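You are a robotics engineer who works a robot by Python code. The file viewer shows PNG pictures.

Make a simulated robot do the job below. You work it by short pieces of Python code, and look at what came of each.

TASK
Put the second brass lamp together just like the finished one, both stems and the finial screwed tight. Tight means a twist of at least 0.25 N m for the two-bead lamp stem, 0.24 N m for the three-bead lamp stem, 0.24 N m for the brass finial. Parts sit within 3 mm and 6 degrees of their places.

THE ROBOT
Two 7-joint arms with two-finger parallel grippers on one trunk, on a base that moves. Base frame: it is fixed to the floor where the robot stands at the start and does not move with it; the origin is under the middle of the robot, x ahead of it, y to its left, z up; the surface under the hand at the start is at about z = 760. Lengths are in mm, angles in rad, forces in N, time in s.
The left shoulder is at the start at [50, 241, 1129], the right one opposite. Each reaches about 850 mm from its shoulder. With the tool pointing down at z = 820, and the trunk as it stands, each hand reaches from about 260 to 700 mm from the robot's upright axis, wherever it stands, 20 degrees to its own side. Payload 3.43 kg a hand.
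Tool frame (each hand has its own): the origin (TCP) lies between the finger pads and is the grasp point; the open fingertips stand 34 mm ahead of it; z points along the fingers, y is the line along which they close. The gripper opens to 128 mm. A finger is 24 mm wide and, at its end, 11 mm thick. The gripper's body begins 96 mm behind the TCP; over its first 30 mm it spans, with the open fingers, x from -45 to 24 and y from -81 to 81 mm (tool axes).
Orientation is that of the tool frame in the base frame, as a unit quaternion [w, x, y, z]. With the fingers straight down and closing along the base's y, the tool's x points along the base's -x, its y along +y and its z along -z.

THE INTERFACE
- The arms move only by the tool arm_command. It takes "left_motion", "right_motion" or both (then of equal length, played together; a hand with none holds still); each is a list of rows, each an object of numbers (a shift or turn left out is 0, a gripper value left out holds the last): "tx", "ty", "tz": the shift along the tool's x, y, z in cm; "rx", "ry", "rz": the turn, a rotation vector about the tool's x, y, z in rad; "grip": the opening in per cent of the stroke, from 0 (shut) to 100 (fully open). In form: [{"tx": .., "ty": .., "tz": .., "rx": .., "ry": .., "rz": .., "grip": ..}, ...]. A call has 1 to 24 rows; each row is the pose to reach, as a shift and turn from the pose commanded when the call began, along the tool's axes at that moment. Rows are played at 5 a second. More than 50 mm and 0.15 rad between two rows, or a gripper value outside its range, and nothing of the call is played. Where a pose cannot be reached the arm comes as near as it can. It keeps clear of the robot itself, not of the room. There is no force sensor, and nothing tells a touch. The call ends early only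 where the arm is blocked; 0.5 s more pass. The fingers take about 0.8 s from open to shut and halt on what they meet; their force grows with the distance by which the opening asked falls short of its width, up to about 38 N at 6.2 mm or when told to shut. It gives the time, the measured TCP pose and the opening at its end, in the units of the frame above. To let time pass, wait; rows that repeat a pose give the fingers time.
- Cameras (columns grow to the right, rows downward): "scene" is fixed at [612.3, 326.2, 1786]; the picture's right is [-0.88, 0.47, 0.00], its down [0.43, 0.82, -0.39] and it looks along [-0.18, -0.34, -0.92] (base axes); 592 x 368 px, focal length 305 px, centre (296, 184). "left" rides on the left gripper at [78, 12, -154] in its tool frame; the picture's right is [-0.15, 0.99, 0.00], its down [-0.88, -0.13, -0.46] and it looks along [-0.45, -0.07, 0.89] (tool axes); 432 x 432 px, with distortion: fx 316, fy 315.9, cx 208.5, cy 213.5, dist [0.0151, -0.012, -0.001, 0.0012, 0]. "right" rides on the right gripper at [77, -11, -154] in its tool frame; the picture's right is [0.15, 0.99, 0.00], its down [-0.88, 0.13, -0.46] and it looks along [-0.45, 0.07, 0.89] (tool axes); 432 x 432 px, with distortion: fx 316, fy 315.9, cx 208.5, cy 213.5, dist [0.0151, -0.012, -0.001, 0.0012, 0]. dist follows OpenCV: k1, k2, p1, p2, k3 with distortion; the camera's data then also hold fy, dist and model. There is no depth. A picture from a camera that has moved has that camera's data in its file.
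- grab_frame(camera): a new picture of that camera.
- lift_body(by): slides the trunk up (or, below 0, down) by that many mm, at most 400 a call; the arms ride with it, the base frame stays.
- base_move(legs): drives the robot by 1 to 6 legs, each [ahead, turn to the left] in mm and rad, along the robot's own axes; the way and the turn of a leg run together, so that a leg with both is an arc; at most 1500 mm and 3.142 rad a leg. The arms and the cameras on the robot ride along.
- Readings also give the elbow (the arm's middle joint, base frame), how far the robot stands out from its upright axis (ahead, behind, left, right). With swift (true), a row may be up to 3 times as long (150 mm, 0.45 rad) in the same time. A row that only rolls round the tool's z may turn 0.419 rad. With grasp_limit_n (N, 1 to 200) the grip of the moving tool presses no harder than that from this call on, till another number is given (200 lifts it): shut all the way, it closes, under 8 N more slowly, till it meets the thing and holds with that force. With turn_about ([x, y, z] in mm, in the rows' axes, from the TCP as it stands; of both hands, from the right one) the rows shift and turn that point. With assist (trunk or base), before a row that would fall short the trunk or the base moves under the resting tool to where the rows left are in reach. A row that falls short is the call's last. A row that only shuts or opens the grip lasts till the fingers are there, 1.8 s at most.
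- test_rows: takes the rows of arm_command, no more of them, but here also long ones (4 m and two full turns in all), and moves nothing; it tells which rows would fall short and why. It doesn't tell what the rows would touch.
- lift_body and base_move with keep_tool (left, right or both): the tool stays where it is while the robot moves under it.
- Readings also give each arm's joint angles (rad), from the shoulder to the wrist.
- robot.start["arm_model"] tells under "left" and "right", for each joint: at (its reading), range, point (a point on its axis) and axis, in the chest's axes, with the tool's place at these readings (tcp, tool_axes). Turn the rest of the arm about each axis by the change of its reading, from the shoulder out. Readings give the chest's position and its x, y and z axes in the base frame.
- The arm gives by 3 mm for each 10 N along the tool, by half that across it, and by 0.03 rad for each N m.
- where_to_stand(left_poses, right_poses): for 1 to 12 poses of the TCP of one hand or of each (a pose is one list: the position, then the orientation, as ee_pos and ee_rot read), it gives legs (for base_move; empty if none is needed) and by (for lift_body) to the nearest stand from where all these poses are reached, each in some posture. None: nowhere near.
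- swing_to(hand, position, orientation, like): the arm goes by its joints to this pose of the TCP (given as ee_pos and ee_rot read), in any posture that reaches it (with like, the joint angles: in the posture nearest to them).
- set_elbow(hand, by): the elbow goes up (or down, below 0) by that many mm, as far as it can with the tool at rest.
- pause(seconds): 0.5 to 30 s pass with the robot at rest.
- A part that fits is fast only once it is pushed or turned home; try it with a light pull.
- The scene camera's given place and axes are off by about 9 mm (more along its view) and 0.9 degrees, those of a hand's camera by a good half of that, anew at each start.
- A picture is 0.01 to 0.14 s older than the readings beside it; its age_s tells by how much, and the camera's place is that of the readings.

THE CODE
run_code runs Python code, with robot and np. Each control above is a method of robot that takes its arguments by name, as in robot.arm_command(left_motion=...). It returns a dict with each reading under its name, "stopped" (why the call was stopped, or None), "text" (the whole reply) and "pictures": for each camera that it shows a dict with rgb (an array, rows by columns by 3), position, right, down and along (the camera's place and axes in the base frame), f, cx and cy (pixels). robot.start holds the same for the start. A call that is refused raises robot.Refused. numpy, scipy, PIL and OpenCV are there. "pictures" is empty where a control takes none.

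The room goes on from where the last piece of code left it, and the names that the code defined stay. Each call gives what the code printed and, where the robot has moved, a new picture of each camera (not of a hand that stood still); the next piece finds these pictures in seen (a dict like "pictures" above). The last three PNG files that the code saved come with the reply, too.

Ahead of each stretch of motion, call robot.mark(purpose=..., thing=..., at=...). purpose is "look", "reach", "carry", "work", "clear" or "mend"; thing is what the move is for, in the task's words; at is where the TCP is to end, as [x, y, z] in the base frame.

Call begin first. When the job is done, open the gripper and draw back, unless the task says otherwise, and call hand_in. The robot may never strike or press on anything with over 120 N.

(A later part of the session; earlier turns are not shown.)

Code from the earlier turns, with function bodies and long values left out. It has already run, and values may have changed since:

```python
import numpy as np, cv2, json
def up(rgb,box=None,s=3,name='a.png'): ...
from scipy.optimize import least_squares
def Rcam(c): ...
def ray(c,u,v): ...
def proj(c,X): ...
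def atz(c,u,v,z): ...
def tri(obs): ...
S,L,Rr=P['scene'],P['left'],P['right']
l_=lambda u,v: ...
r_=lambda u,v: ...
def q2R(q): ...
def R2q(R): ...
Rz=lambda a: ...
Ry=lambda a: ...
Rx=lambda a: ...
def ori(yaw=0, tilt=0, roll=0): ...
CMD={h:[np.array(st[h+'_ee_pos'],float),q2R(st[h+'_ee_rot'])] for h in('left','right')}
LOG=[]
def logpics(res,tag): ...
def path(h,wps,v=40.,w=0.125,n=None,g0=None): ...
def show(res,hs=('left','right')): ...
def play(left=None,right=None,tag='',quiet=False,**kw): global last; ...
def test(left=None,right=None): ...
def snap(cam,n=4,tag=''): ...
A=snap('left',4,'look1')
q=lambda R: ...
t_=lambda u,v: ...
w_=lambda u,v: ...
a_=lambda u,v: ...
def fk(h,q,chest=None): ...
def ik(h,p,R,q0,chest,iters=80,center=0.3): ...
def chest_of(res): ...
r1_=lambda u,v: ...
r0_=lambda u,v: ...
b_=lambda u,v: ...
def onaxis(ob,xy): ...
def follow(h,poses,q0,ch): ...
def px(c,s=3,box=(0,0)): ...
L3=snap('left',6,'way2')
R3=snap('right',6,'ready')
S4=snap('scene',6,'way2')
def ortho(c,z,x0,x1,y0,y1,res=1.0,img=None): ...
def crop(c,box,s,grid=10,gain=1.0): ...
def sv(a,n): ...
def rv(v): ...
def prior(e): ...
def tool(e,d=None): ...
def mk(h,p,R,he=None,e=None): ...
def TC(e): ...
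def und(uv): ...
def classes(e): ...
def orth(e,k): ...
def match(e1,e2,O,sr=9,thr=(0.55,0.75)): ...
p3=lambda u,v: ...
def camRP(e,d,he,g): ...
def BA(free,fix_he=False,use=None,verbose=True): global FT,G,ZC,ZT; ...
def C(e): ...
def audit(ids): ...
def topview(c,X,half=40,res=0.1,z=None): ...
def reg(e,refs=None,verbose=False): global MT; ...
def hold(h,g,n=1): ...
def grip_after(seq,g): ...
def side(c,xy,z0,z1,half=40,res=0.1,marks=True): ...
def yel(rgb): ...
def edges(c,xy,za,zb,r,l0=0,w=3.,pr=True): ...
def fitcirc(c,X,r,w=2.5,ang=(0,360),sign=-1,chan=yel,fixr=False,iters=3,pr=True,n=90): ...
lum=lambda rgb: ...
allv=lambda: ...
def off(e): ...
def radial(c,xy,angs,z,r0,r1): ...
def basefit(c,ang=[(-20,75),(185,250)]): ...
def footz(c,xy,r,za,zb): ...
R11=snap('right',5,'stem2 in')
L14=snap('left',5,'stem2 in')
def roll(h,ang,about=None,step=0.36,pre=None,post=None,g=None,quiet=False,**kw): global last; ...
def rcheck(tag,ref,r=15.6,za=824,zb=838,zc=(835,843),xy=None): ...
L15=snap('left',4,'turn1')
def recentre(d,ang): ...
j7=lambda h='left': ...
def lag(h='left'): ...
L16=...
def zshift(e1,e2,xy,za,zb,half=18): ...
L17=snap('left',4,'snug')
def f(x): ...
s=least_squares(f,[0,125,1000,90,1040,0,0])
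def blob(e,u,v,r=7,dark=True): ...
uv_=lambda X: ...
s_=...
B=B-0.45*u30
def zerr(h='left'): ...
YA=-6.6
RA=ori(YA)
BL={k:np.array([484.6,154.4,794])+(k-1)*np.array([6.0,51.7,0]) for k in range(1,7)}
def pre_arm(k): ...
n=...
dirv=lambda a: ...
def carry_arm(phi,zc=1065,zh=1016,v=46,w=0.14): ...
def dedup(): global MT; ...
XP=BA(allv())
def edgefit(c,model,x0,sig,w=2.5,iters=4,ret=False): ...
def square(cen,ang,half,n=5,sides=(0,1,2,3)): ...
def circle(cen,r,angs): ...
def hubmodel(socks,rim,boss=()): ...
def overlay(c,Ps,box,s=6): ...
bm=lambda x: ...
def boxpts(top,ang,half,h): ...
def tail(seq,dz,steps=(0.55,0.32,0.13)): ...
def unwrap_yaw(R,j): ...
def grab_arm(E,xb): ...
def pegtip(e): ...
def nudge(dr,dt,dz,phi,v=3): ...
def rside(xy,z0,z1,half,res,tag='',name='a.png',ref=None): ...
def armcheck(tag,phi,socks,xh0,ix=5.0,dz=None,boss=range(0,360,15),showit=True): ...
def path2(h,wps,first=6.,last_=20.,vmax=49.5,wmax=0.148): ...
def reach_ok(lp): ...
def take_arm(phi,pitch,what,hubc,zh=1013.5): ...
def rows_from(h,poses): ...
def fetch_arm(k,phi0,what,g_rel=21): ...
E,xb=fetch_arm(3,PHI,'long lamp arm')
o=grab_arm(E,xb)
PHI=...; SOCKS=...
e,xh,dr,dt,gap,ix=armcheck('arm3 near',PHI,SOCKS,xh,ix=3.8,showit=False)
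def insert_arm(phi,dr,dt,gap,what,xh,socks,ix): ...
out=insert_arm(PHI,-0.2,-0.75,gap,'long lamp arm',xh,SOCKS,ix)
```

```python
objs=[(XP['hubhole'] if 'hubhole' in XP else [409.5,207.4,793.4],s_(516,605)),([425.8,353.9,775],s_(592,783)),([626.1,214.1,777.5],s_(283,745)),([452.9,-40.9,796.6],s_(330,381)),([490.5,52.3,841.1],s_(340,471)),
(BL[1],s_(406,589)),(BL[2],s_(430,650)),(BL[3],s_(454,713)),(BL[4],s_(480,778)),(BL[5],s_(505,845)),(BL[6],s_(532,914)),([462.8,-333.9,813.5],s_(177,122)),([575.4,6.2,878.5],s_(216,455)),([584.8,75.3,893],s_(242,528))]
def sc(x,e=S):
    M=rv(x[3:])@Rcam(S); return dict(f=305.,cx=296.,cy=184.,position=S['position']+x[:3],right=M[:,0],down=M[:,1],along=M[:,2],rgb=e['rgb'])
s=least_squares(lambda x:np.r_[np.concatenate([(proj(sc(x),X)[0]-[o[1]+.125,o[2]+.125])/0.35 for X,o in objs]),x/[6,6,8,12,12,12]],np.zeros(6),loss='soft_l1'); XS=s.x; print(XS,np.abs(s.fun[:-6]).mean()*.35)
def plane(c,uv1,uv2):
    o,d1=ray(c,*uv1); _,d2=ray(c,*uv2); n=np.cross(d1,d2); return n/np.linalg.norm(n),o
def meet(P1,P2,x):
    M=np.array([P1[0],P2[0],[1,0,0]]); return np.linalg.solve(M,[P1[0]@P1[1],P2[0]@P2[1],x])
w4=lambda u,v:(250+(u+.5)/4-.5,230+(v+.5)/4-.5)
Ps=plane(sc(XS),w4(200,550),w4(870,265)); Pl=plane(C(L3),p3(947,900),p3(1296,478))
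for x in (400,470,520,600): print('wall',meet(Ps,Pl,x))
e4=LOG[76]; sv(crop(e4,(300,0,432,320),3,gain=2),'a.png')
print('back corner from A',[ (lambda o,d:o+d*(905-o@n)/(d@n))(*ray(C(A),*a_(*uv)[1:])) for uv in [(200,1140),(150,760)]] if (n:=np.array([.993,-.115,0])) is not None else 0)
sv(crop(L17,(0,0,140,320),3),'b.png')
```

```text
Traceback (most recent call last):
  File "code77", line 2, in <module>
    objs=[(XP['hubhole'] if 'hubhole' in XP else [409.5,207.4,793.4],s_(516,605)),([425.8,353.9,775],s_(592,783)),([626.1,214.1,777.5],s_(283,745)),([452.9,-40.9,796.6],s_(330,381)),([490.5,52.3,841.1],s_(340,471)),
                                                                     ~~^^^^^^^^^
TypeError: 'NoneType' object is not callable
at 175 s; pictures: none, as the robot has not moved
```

```python
s4=lambda u,v:(S,210+(u+.5)/4-.5,90+(v+.5)/4-.5)
objs=[([409.5,207.4,793.4],s4(516,605)),([425.8,353.9,775],s4(592,783)),([626.1,214.1,777.5],s4(283,745)),([452.9,-40.9,796.6],s4(330,381)),([490.5,52.3,841.1],s4(340,471)),
(BL[1],s4(406,589)),(BL[2],s4(430,650)),(BL[3],s4(454,713)),(BL[4],s4(480,778)),(BL[5],s4(505,845)),(BL[6],s4(532,914)),([462.8,-333.9,813.5],s4(177,122)),([575.4,6.2,878.5],s4(216,455)),([584.8,75.3,893],s4(242,528))]
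def sc(x,e=S):
    M=rv(x[3:])@Rcam(S); return dict(f=305.,cx=296.,cy=184.,position=S['position']+x[:3],right=M[:,0],down=M[:,1],along=M[:,2],rgb=e['rgb'])
s=least_squares(lambda x:np.r_[np.concatenate([(proj(sc(x),X)[0]-[o[1],o[2]])/0.35 for X,o in objs]),x/[6,6,8,12,12,12]],np.zeros(6),loss='soft_l1'); XS=s.x; print(XS,np.abs(s.fun[:-6]).mean()*.35)
def plane(c,uv1,uv2):
    o,d1=ray(c,*uv1); _,d2=ray(c,*uv2); n=np.cross(d1,d2); return n/np.linalg.norm(n),o
def meet(P1,P2,x):
    M=np.array([P1[0],P2[0],[1,0,0]]); return np.linalg.solve(M,[P1[0]@P1[1],P2[0]@P2[1],x])
w4=lambda u,v:(250+(u+.5)/4-.5,230+(v+.5)/4-.5)
Ps=plane(sc(XS),w4(200,550),w4(870,265)); Pl=plane(C(L3),p3(947,900),p3(1296,478))
for x in (400,470,520,600): print('wall',meet(Ps,Pl,x))
nn=np.array([.993,-.115,0])
for uv in [(200,1140),(150,760)]:
    o,d=ray(C(A),*a_(*uv)[1:]); print('back corner',o+d*(910-o@nn)/(d@nn))
sv(crop(L17,(0,0,140,320),3),'b.png')
sv(crop(L3,(290,60,432,320),4,gain=1.6),'a.png')
```

```text
[  6.8   4.2   0.5   1.5 -13.8   1.7] 0.20657421226575068
wall [400.  501.6 793.7]
wall [470.  492.9 790.9]
wall [520.  486.7 788.8]
wall [600.  476.8 785.6]
back corner [966.2 430.2 787.6]
back corner [ 965.7  425.8 1033.7]
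at 175 s; pictures: b.png, a.png
```

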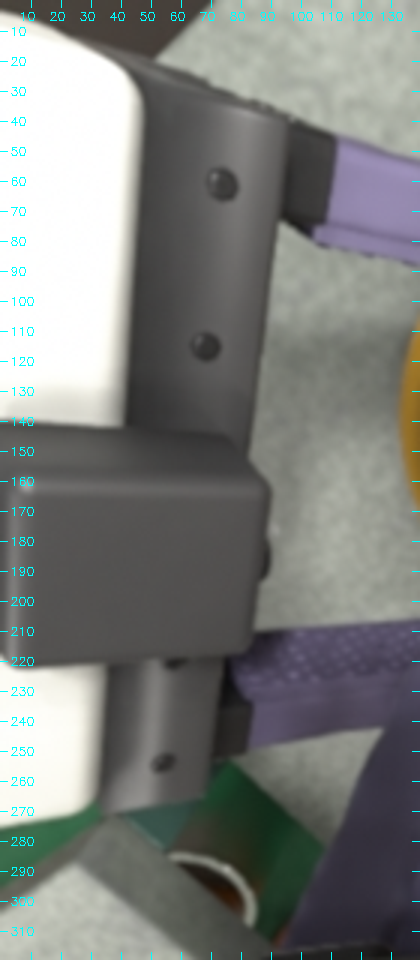

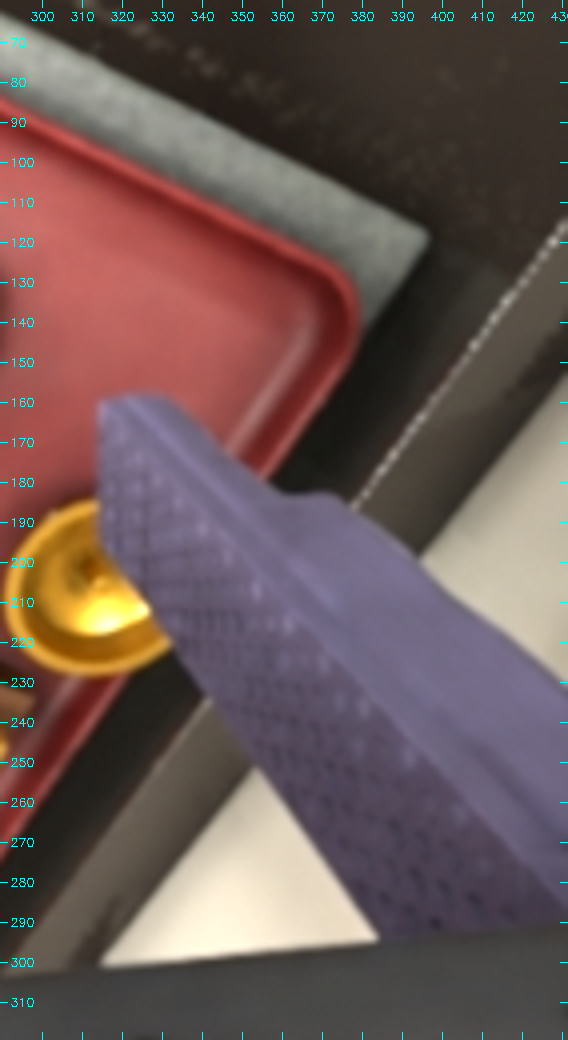

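```python
pR,RRt=tool(R11)
def tv(e,x):
    ys=np.arange(-100,100,0.25); zs=np.arange(-200,-60,0.25); Z,Yy=np.meshgrid(zs,ys,indexing='ij')
    Pts=pR+np.stack([np.full(Z.size,x),Yy.ravel(),Z.ravel()],1)@RRt.T; uv=proj(C(e),Pts).reshape(*Z.shape,2).astype(np.float32)
    a=cv2.remap(e['rgb'],uv[...,0],uv[...,1],cv2.INTER_CUBIC).copy()
    for y in range(-90,91,10):
        a[::8,int((y+100)*4)]=(0,255,255) if y in(-70,70,0) else a[::8,int((y+100)*4)]; a[:8,int((y+100)*4)]=(0,255,255); cv2.putText(a,str(y),(int((y+100)*4)-10,20),0,0.35,(0,255,255),1)
    for z in range(-190,-60,10): cv2.putText(a,str(z),(2,int((z+200)*4)+4),0,0.35,(0,255,255),1)
    return a
sv(np.vstack([np.hstack([tv(L14,-22),tv(L15,-22)]),np.hstack([tv(L17,-22),tv(L16,-22)])]),'a.png')
pR,RRt=tool(R3); c=sc(XS,S4); big=cv2.resize(S4['rgb'][20:110,230:320],None,fx=10,fy=10,interpolation=cv2.INTER_CUBIC)
for y in(-81,-70,70,81):
    for u,v in proj(c,[pR+RRt@[x,y,z] for x in(-22,22) for z in range(-170,-95,5)]): cv2.circle(big,(int((u-230+.5)*10),int((v-20+.5)*10)),1,(0,255,255) if abs(y)==70 else (255,0,0),-1)
sv(big,'b.png')
```

```text
at 175 s; pictures: a.png, b.png
```

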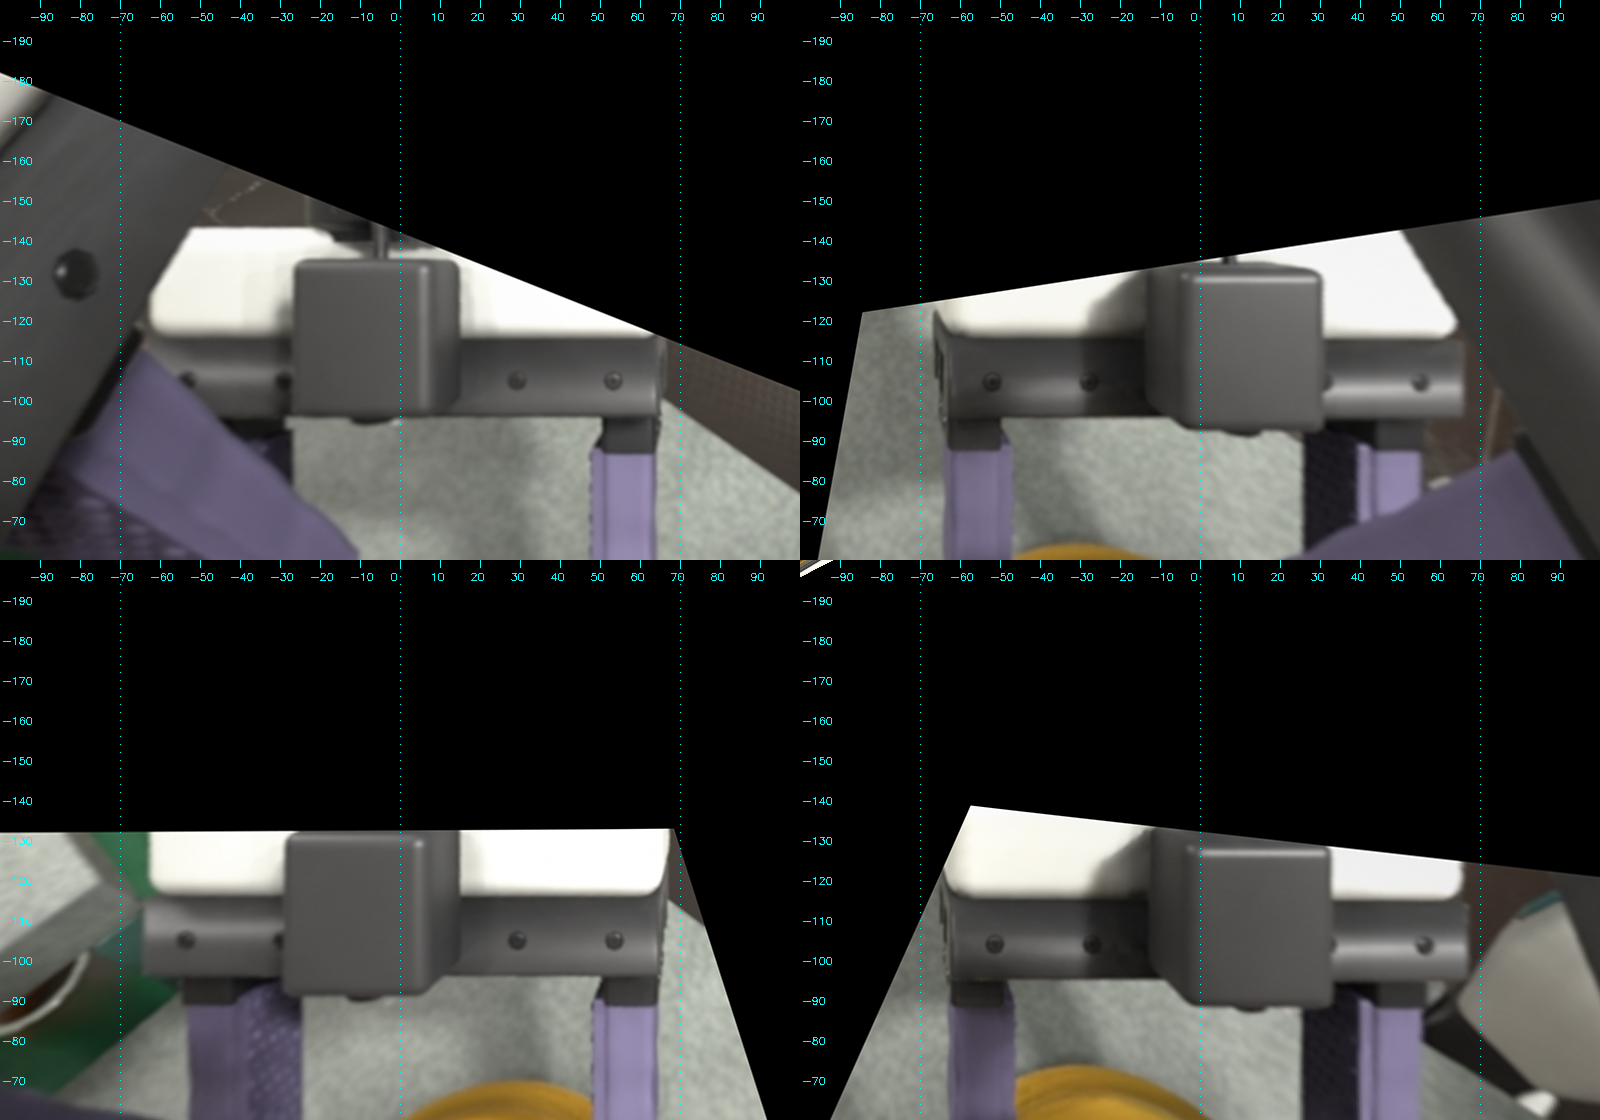

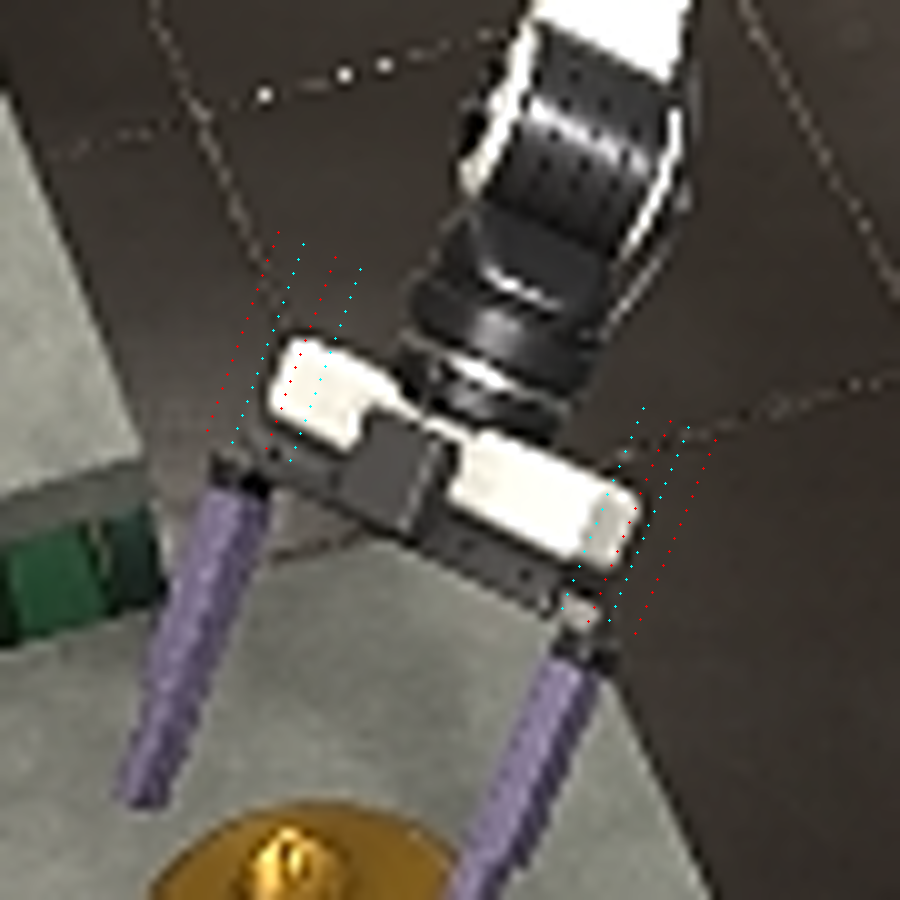

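```python
DONE=[42,342,102,282]
E,xb=fetch_arm(5,PHI,'short lamp arm')
sv(crop(E,(300,0,432,320),4,gain=1.6),'b.png')
```

```text
left [516.3 360.2 845.9] err [ 0.3 -0.3 -0.5] rot(mrad) [ 0.1  2.  -0.9] open 31.7 q [1.62, 1.94, -1.96, 1.27, 1.66, -1.24, -0.24]
rows 23
94 left vs ee [-0.1  0.4 -0.5] [0.2 1.1 0.9] vs cam [ 0.1 -0.4  0.5] [-0.2 -1.1 -0.9] vs cmd [ 0.3  0.1 -1. ] [0.3 3.1 0. ]
block [511.47, 361.84, -8.48, 6.61] 0.15 25 28
at 181 s; pictures: scene, left, l.png, a.png, b.png
```

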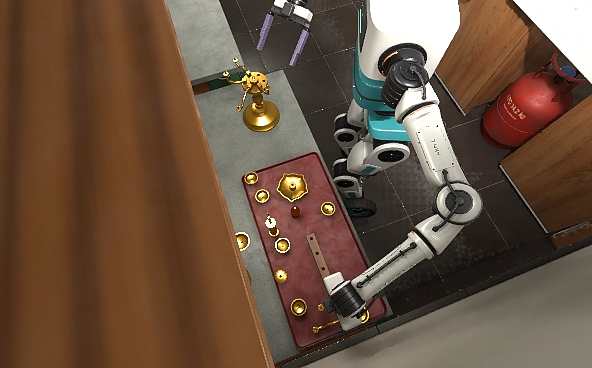

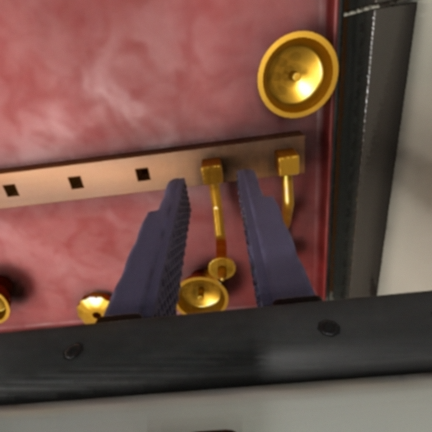

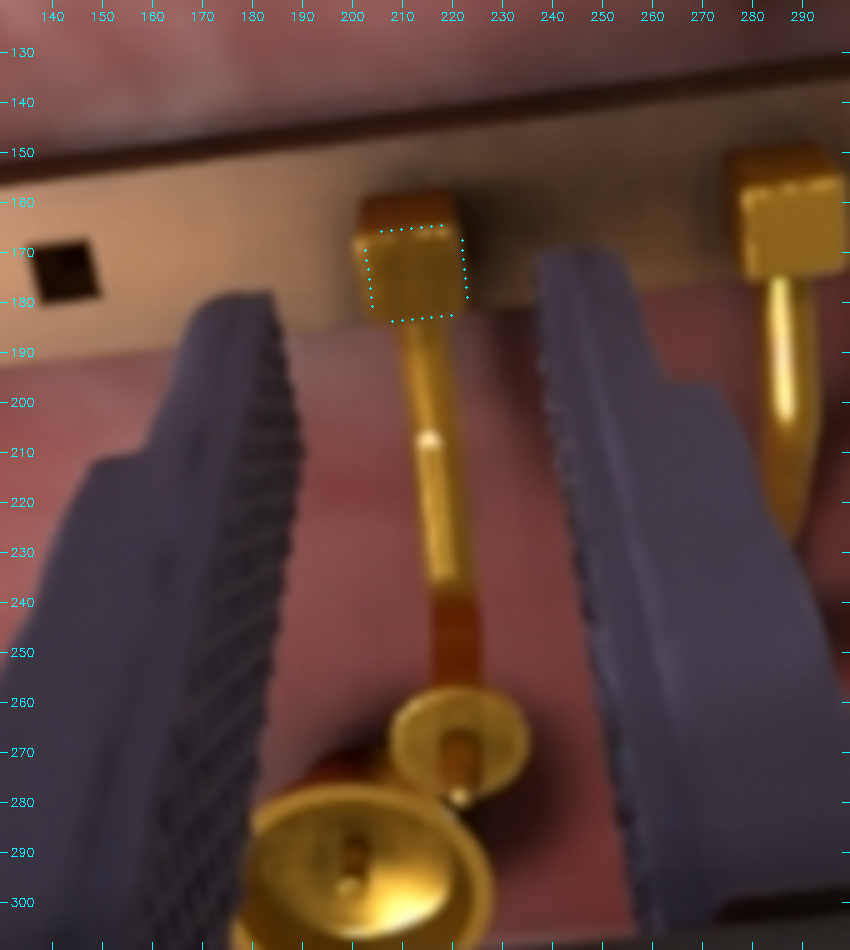

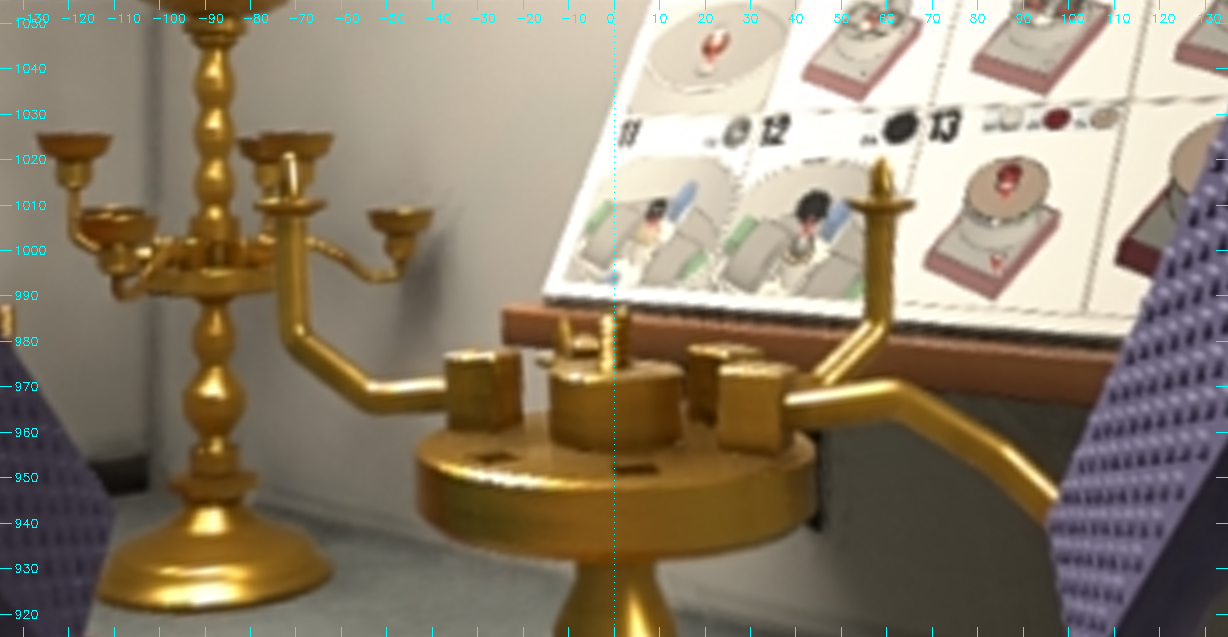

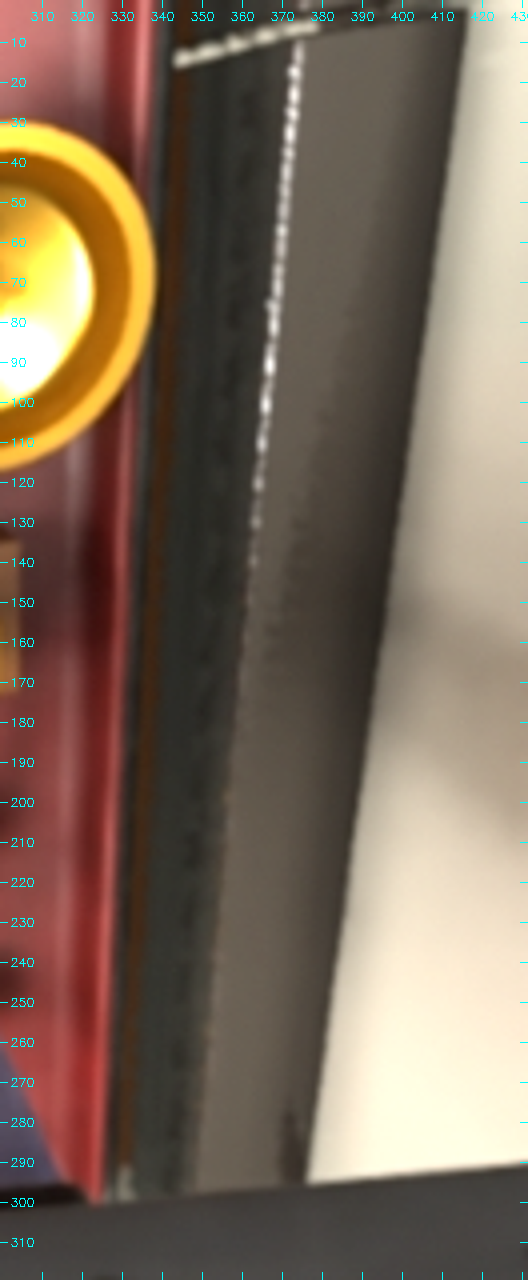

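```python
Pe=plane(C(E),(416,3),(376.3,295))
for x in (470,520): print('wall',meet(Ps,Pe,x))
print('block6',atz(C(E),288.2,165.5,794.4))
xb[1]-=0.35
o=grab_arm(E,xb)
if 11.5<o<14.5:
    PHI=-139.9; SOCKS=[162]; res=take_arm(PHI,1.5,'short lamp arm',np.array([420.8,-378.2,0]))
    if res:
        e,xh,dr,dt,gap,ix=armcheck('arm5 hover',PHI,SOCKS,[420.3,-378.2,957,-1.9]); pegtip(e)
        r=rside(B+32*dirv(PHI),945,1000,30,0.07)
```

```text
wall [470.  493.5 786.2]
wall [520.  487.  786.4]
block6 [518.3 412.6 794.4]
left [517.2 361.9 814.3] err [ 1.   1.1 -0. ] rot(mrad) [-6.1 -1.7  1.1] open 12.9 q [1.64, 1.89, -2.1, 1.22, 1.73, -1.13, -0.27]
rows 24
left [ 391.9 -403.4 1013.3] err [-1.1 -1.8 -0.3] rot(mrad) [-0.8 -0.9  0.6] open 12.9 q [1.63, 0.26, -1.47, 1.52, 1.64, -1.66, -0.62]
reg 96 [(60, 0, 30), (62, 0, 30), (7, 0, 30), (63, 0, 30)]
96 left vs ee [ 0.1 -0.  -0.5] [ 1.3 -0.3 -0.7] vs cam [ 0.7 -1.3  0.2] [ 0.9 -0.  -0.9] vs cmd [-1.  -1.9 -0.9] [ 0.5 -1.2 -0.1]
 hub [419.95, -379.18, 957.09, -2.52] 0.27 62 62
 block in hand x 4.33 [0.67, -0.01, 5.77] 0.15 14 14
 block-socket radial 1.03 tangential 0.94, block bottom above hub 20.1
at 188 s; pictures: scene, left, l.png, b.png, a.png
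```

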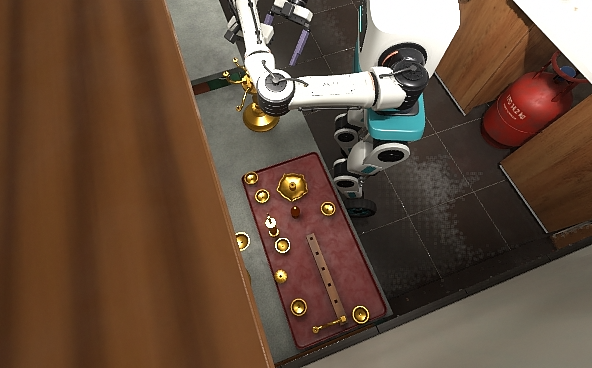

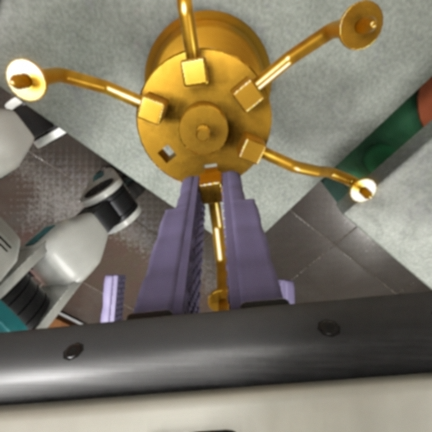

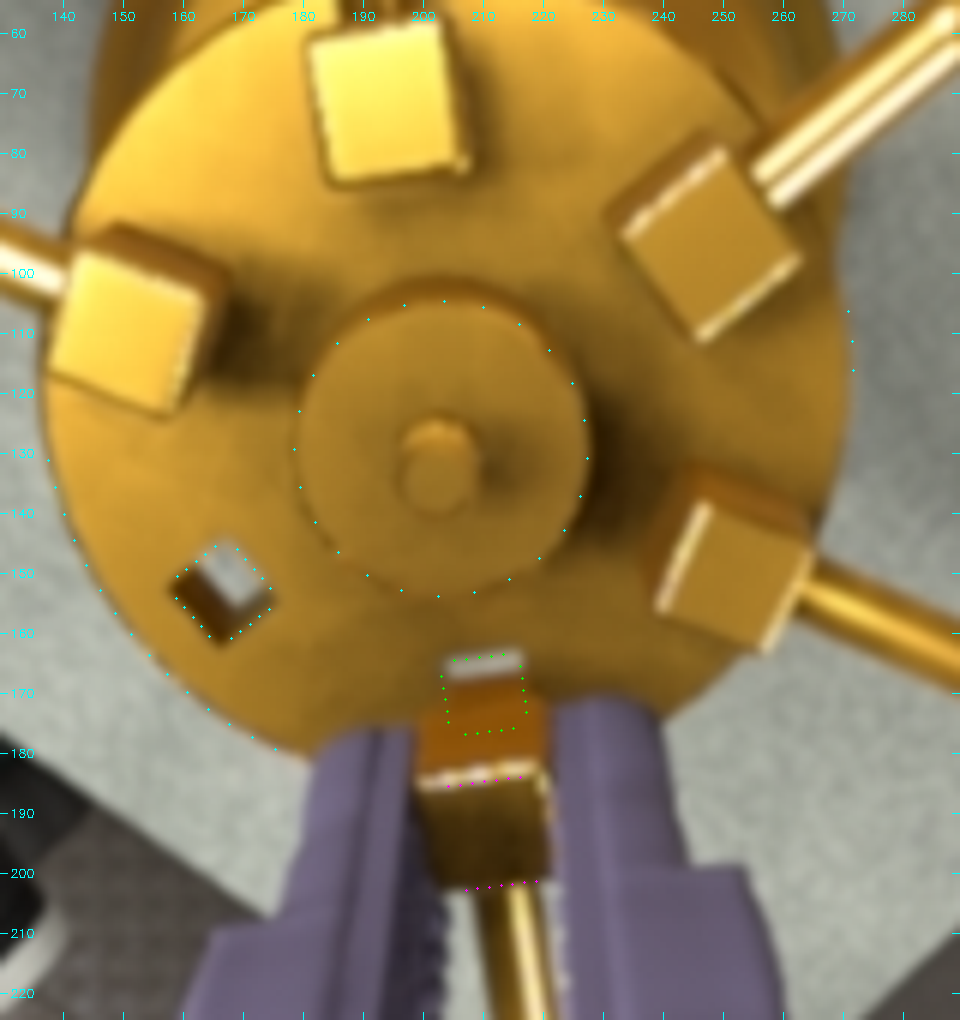

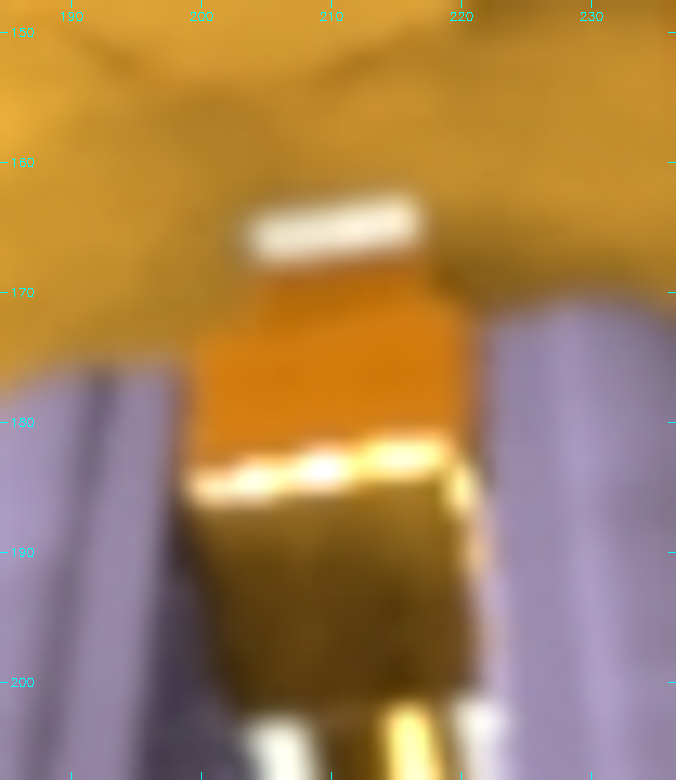

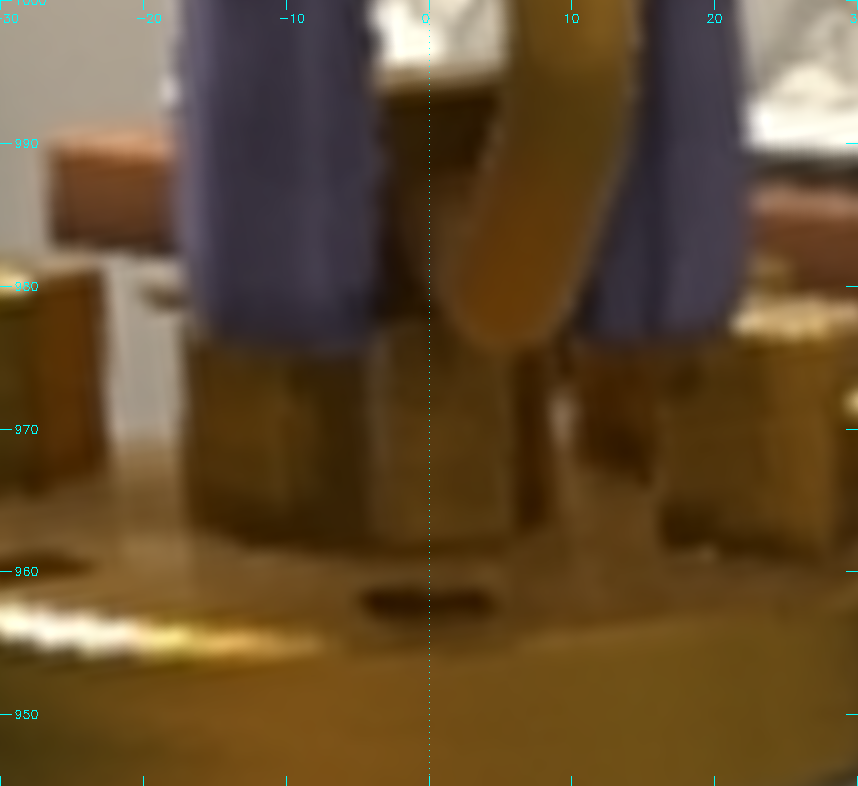

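```python
nudge(-0.85,-0.8,-2.0,PHI)
e,xh,dr,dt,gap,ix=armcheck('arm5 near',PHI,SOCKS,xh,ix=4.3,showit=False); pegtip(e)
r=rside(B+32*dirv(PHI),945,1000,30,0.07,name='c.png')
if abs(dr)<0.9 and abs(dt)<0.9:
    out=insert_arm(PHI,dr*.8,dt*.8,gap,'short lamp arm',xh,SOCKS,ix); print(out)
```

```text
left [ 392.3 -400.9 1010.2] err [-0.9 -0.5 -1.4] rot(mrad) [-0.8 -0.9 -2. ] open 12.9 q [1.63, 0.26, -1.48, 1.53, 1.64, -1.66, -0.62]
reg 98 [(96, 0, 30), (60, 0, 30), (62, 0, 30), (63, 0, 30)]
98 left vs ee [-0.1 -0.1  0.6] [0.  0.1 1.4] vs cam [ 1.  -0.1  0.7] [ 0.1 -0.6 -0.3] vs cmd [-1.  -0.6 -0.8] [-0.7 -0.9 -0.6]
 hub [419.73, -378.75, 957.47, -2.37] 0.22 62 62
 block in hand x 4.33 [-0.03, 0.06, 5.77] 0.14 14 14
 block-socket radial -0.50 tangential -0.42, block bottom above hub 17.8
left [ 391.7 -402.2 1006.7] err [-1.4 -1.3  0.3] rot(mrad) [-0.3  3.5  0.5] open 12.9 q [1.62, 0.26, -1.48, 1.52, 1.63, -1.66, -0.62]
left [ 391.  -402.7  994. ] err [-2.1 -1.8  0.9] rot(mrad) [-4.8  4.  -5.7] open 12.9 q [1.6, 0.26, -1.49, 1.53, 1.61, -1.64, -0.62]
reg 100 [(98, 0, 30), (96, 0, 30), (7, 0, 30), (60, 0, 30)]
100 left vs ee [ 0.9  1.2 -0.8] [ 0.4 -0.9  3.5] vs cam [1.9 0.7 1. ] [ 0.5 -0.5  1.1] vs cmd [-1.2 -0.6  0.1] [-4.4  3.  -2.3]
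 hub [420.28, -378.12, 957.44, -2.65] 0.21 61 62
 block in hand x 4.31 [0.02, 0.16, 5.79] 0.13 13 14
 block-socket radial 0.97 tangential 0.11, block bottom above hub 0.1
(np.float64(0.1375071972945534), array([ 420.3, -378.1,  957.4,   -2.6,    4.6,   44.1,   14.8]))
at 191 s; pictures: scene, left, c.png, l.png, a.png
```

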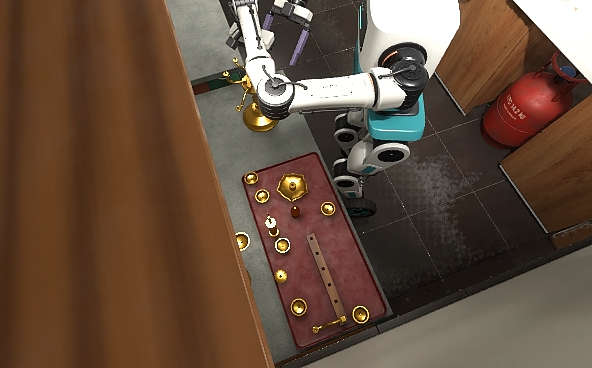

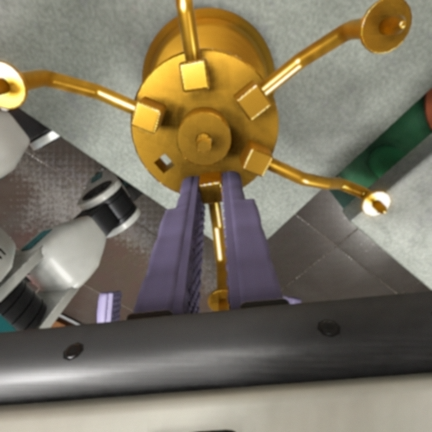

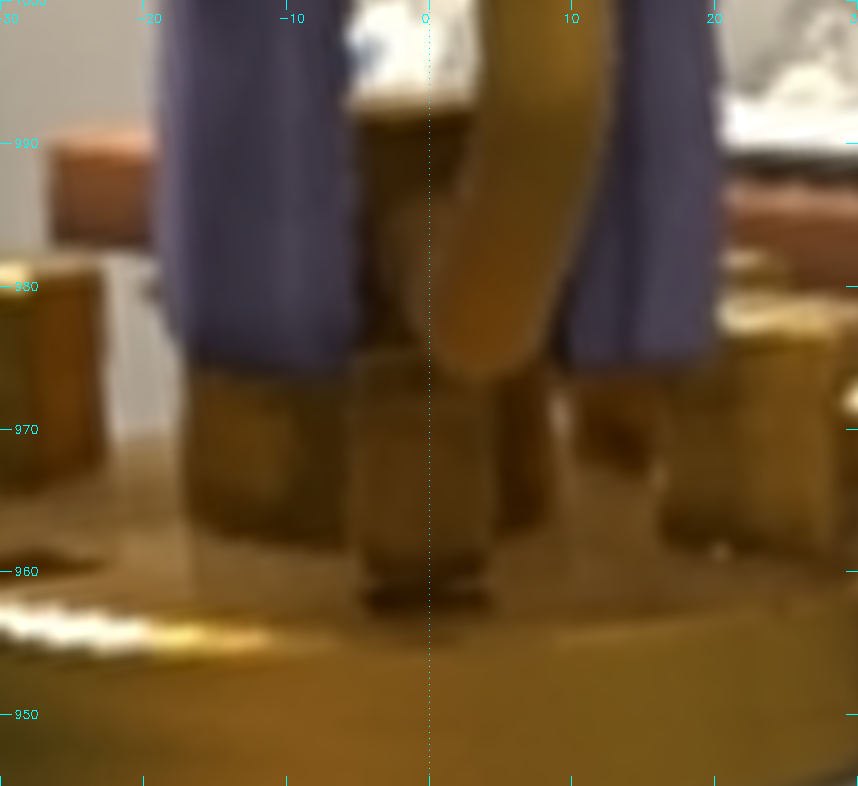

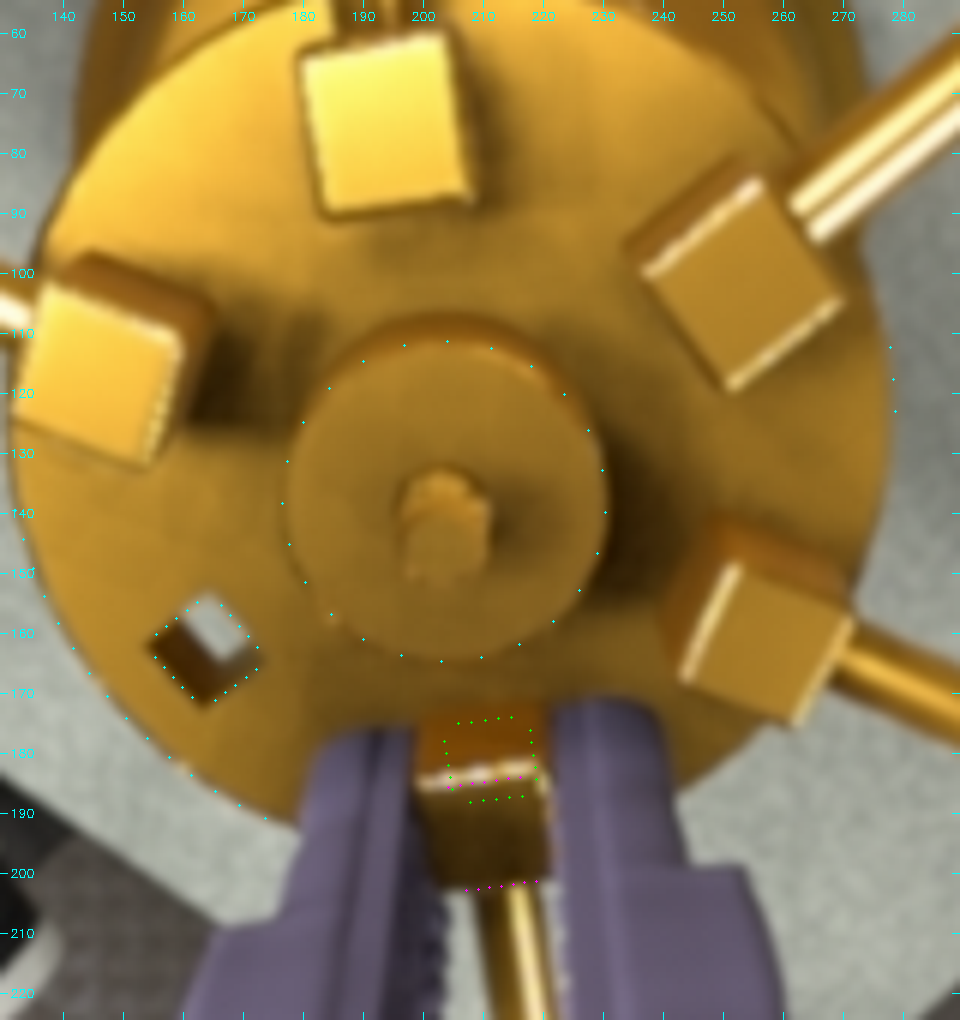

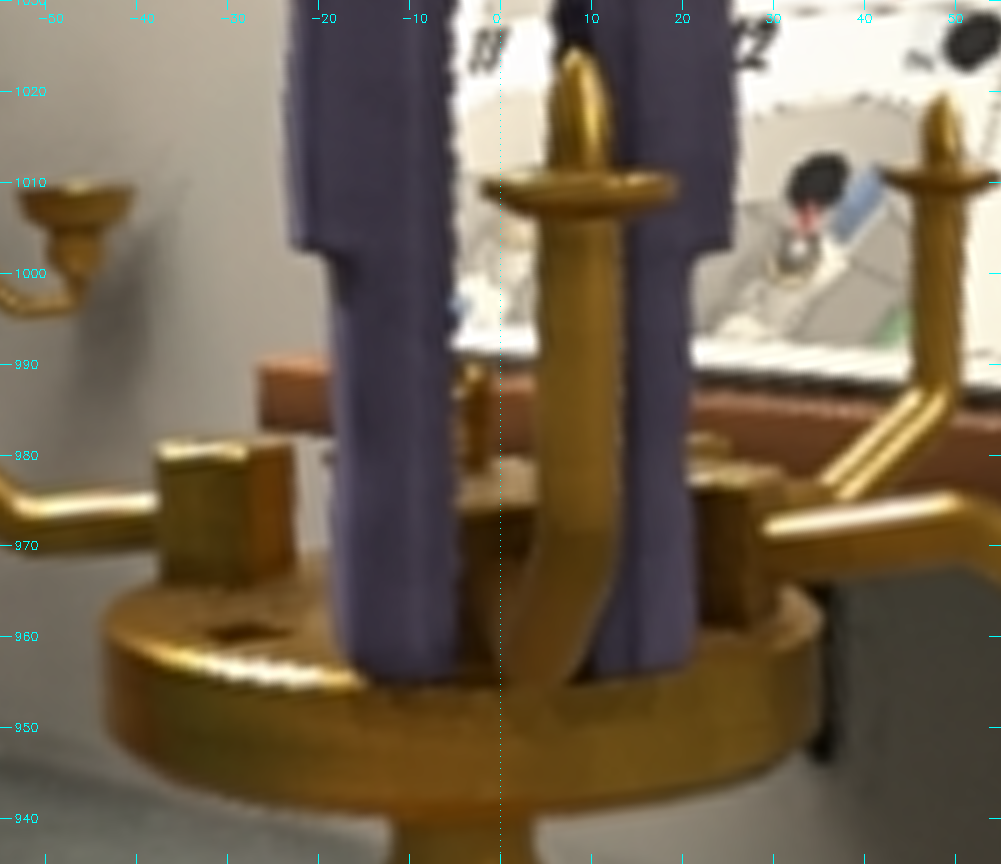

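```python
DONE=[42,342,102,282,222]
BL[6]=np.array([518.3,411.6,794.4]); k=6; phi0=PHI; g_rel=21
p0,R0_=CMD['left']; t=pre_arm(k); Y=lambda f:ori(phi0+f*(YA-phi0))
wp=[(p0+[0,0,28],R0_,g_rel),(p0+[2,6,78],Y(0.03),g_rel+2),(np.array([445,-250,1082.]),Y(0.22),28),(np.array([480,70,1000.]),Y(0.62),30),(t+[-4,-50,62],Y(0.99),30),(t+[0,-5,22],RA,30),(t,RA,30)]
robot.mark(purpose='clear',thing='short lamp arm',at=(p0+[0,0,45]).tolist())
play(left=hold('left',g_rel),quiet=True)
lp=path2('left',wp); print(len(lp),[np.round(x[0],0).tolist() for x in lp[-6:]])
if reach_ok(lp):
    robot.mark(purpose='reach',thing='long lamp arm',at=(t-[0,0,32]).tolist())
    res=play(left=lp)
    E=snap('left',5,'arm6 pre'); c=C(E); audit([E['id']])
    bm=lambda x:tuple(np.array(v) for v in square([x[0],x[1],794.4],x[2],x[3],n=7))
    xb,mad,n1,n2=edgefit(c,bm,[518.8,412.6,YA,6.5],[4,4,2,0.4],w=4.5,iters=5); print('block',np.round(xb,2).tolist(),round(mad,2),n1,n2)
    sv(overlay(c,[(bm(xb)[0],(0,255,255))],(130,120,300,310),5),'l.png')
    rside(B,915,1055,135,0.22,'arm placed')
```

```text
24 [[514.0, 317.0, 929.0], [519.0, 360.0, 909.0], [523.0, 398.0, 880.0], [523.0, 409.0, 859.0], [523.0, 411.0, 850.0], [523.0, 411.0, 846.0]]
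left [523.  411.2 845.2] err [-0.3  0.2 -1.2] rot(mrad) [ 0.2  4.  -4.9] open 30.1 q [1.63, 1.86, -2.0, 1.0, 1.76, -1.25, -0.45]
102 left vs ee [-0.1 -0.9 -0.5] [ 0.5 -0.1 -0.3] vs cam [0.1 0.9 0.5] [-0.5  0.1  0.3] vs cmd [-0.4 -0.7 -1.7] [ 0.8  3.9 -5.2]
block [518.45, 411.52, -6.46, 6.62] 0.21 26 28
at 197 s; pictures: scene, left, l.png, a.png
```

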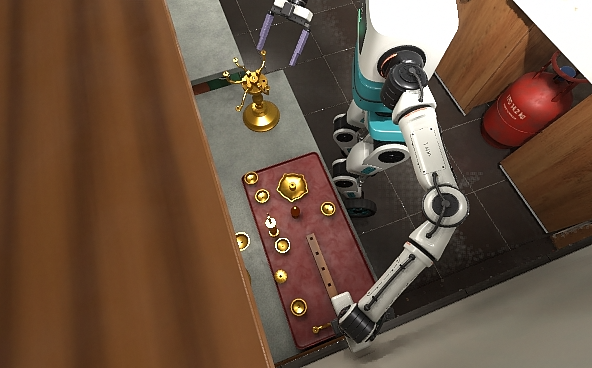

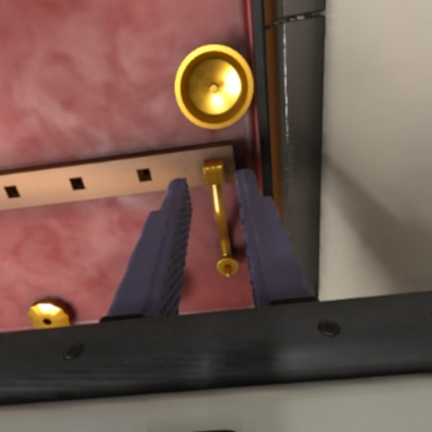

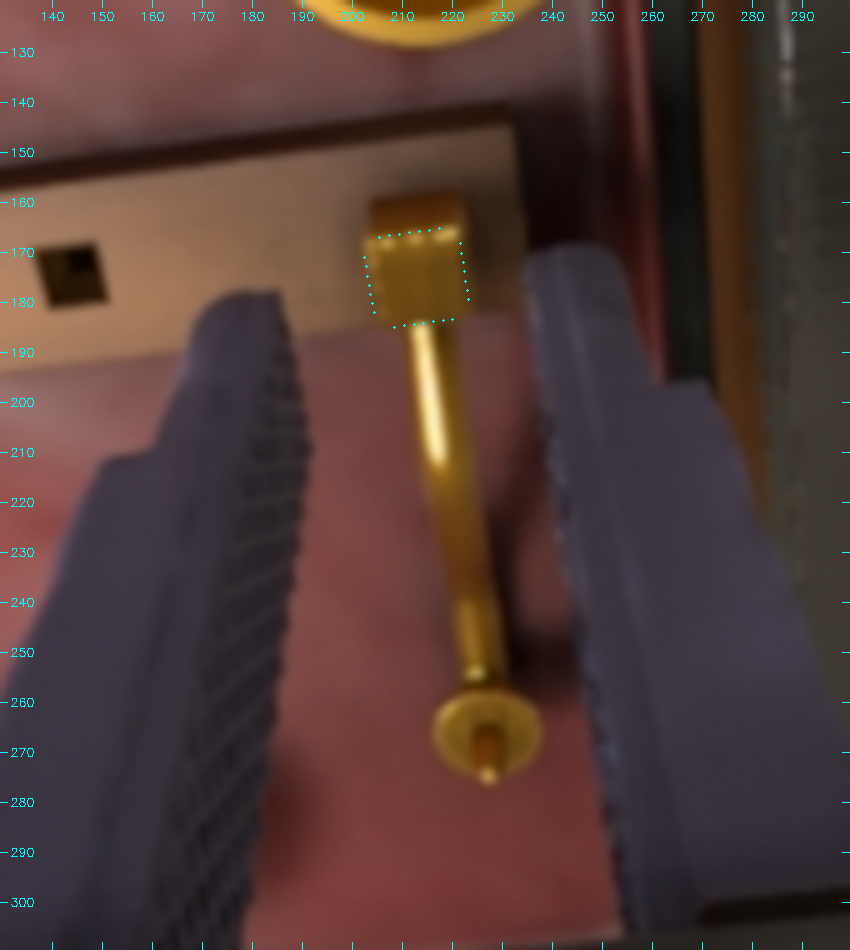

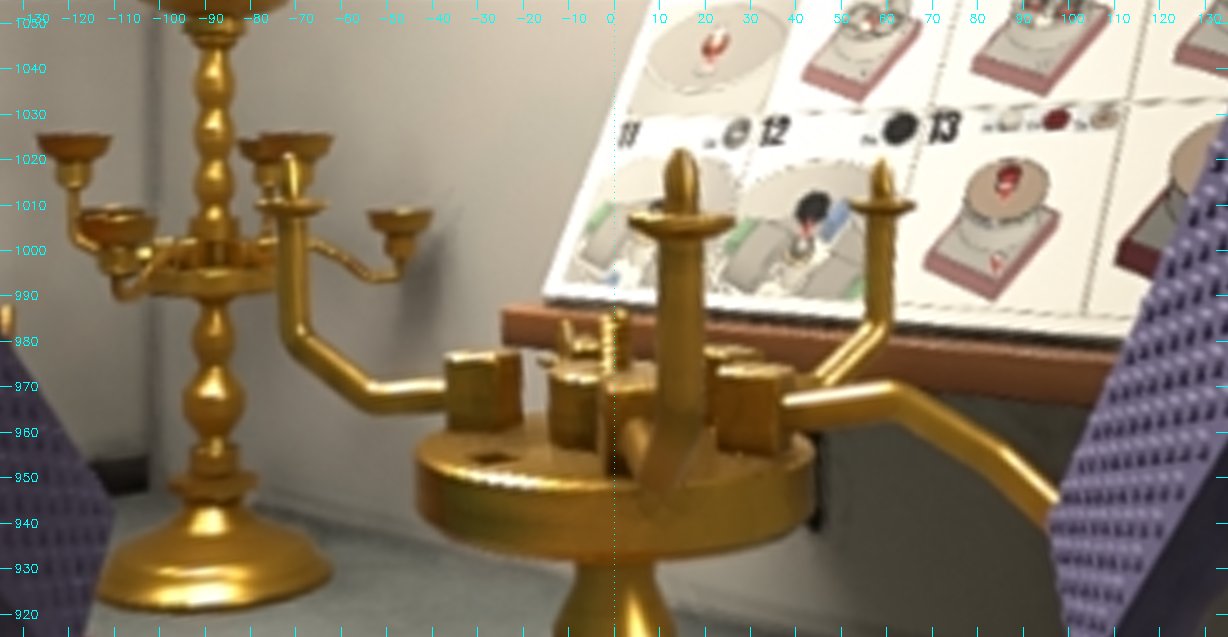

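```python
xb[1]+=0.3
o=grab_arm(E,xb)
if 11.5<o<14.5:
    PHI=-200.6; SOCKS=[]; res=take_arm(PHI,2.2,'long lamp arm',np.array([420.8,-378.2,0]))
    if res:
        e,xh,dr,dt,gap,ix=armcheck('arm6 hover',PHI,SOCKS,[420.3,-378.2,957,-2.6]); pegtip(e)
        r=rside(B+32*dirv(PHI),945,1000,30,0.07)
```

```text
left [523.7 412.2 813.8] err [-0.1  0.3 -0.9] rot(mrad) [2.2 3.9 1.1] open 13.1 q [1.66, 1.8, -2.18, 0.94, 1.88, -1.15, -0.49]
rows 29
left [ 386.1 -366.6 1013.7] err [-0.9 -1.1  0. ] rot(mrad) [-3.1 -1.2 -0.3] open 13.0 q [1.65, 0.35, -1.47, 1.65, 1.69, -1.69, -1.64]
reg 104 [(5, 0, 30), (72, 0, 30), (70, 0, 30), (74, 0, 30)]
104 left vs ee [-0.3  1.2  0.1] [ 0.3 -1.2 -0. ] vs cam [ 0.7 -0.8 -0.3] [-0.  -1.7 -2.5] vs cmd [-1.3  0.1  0.1] [-2.9 -2.5 -0.3]
 hub [419.78, -377.59, 956.77, -2.6] 0.28 30 30
 block in hand x 4.39 [0.61, -0.11, 5.99] 0.18 10 14
 block-socket radial 0.29 tangential 0.64, block bottom above hub 21.3
at 205 s; pictures: scene, left, l.png, b.png, a.png
```

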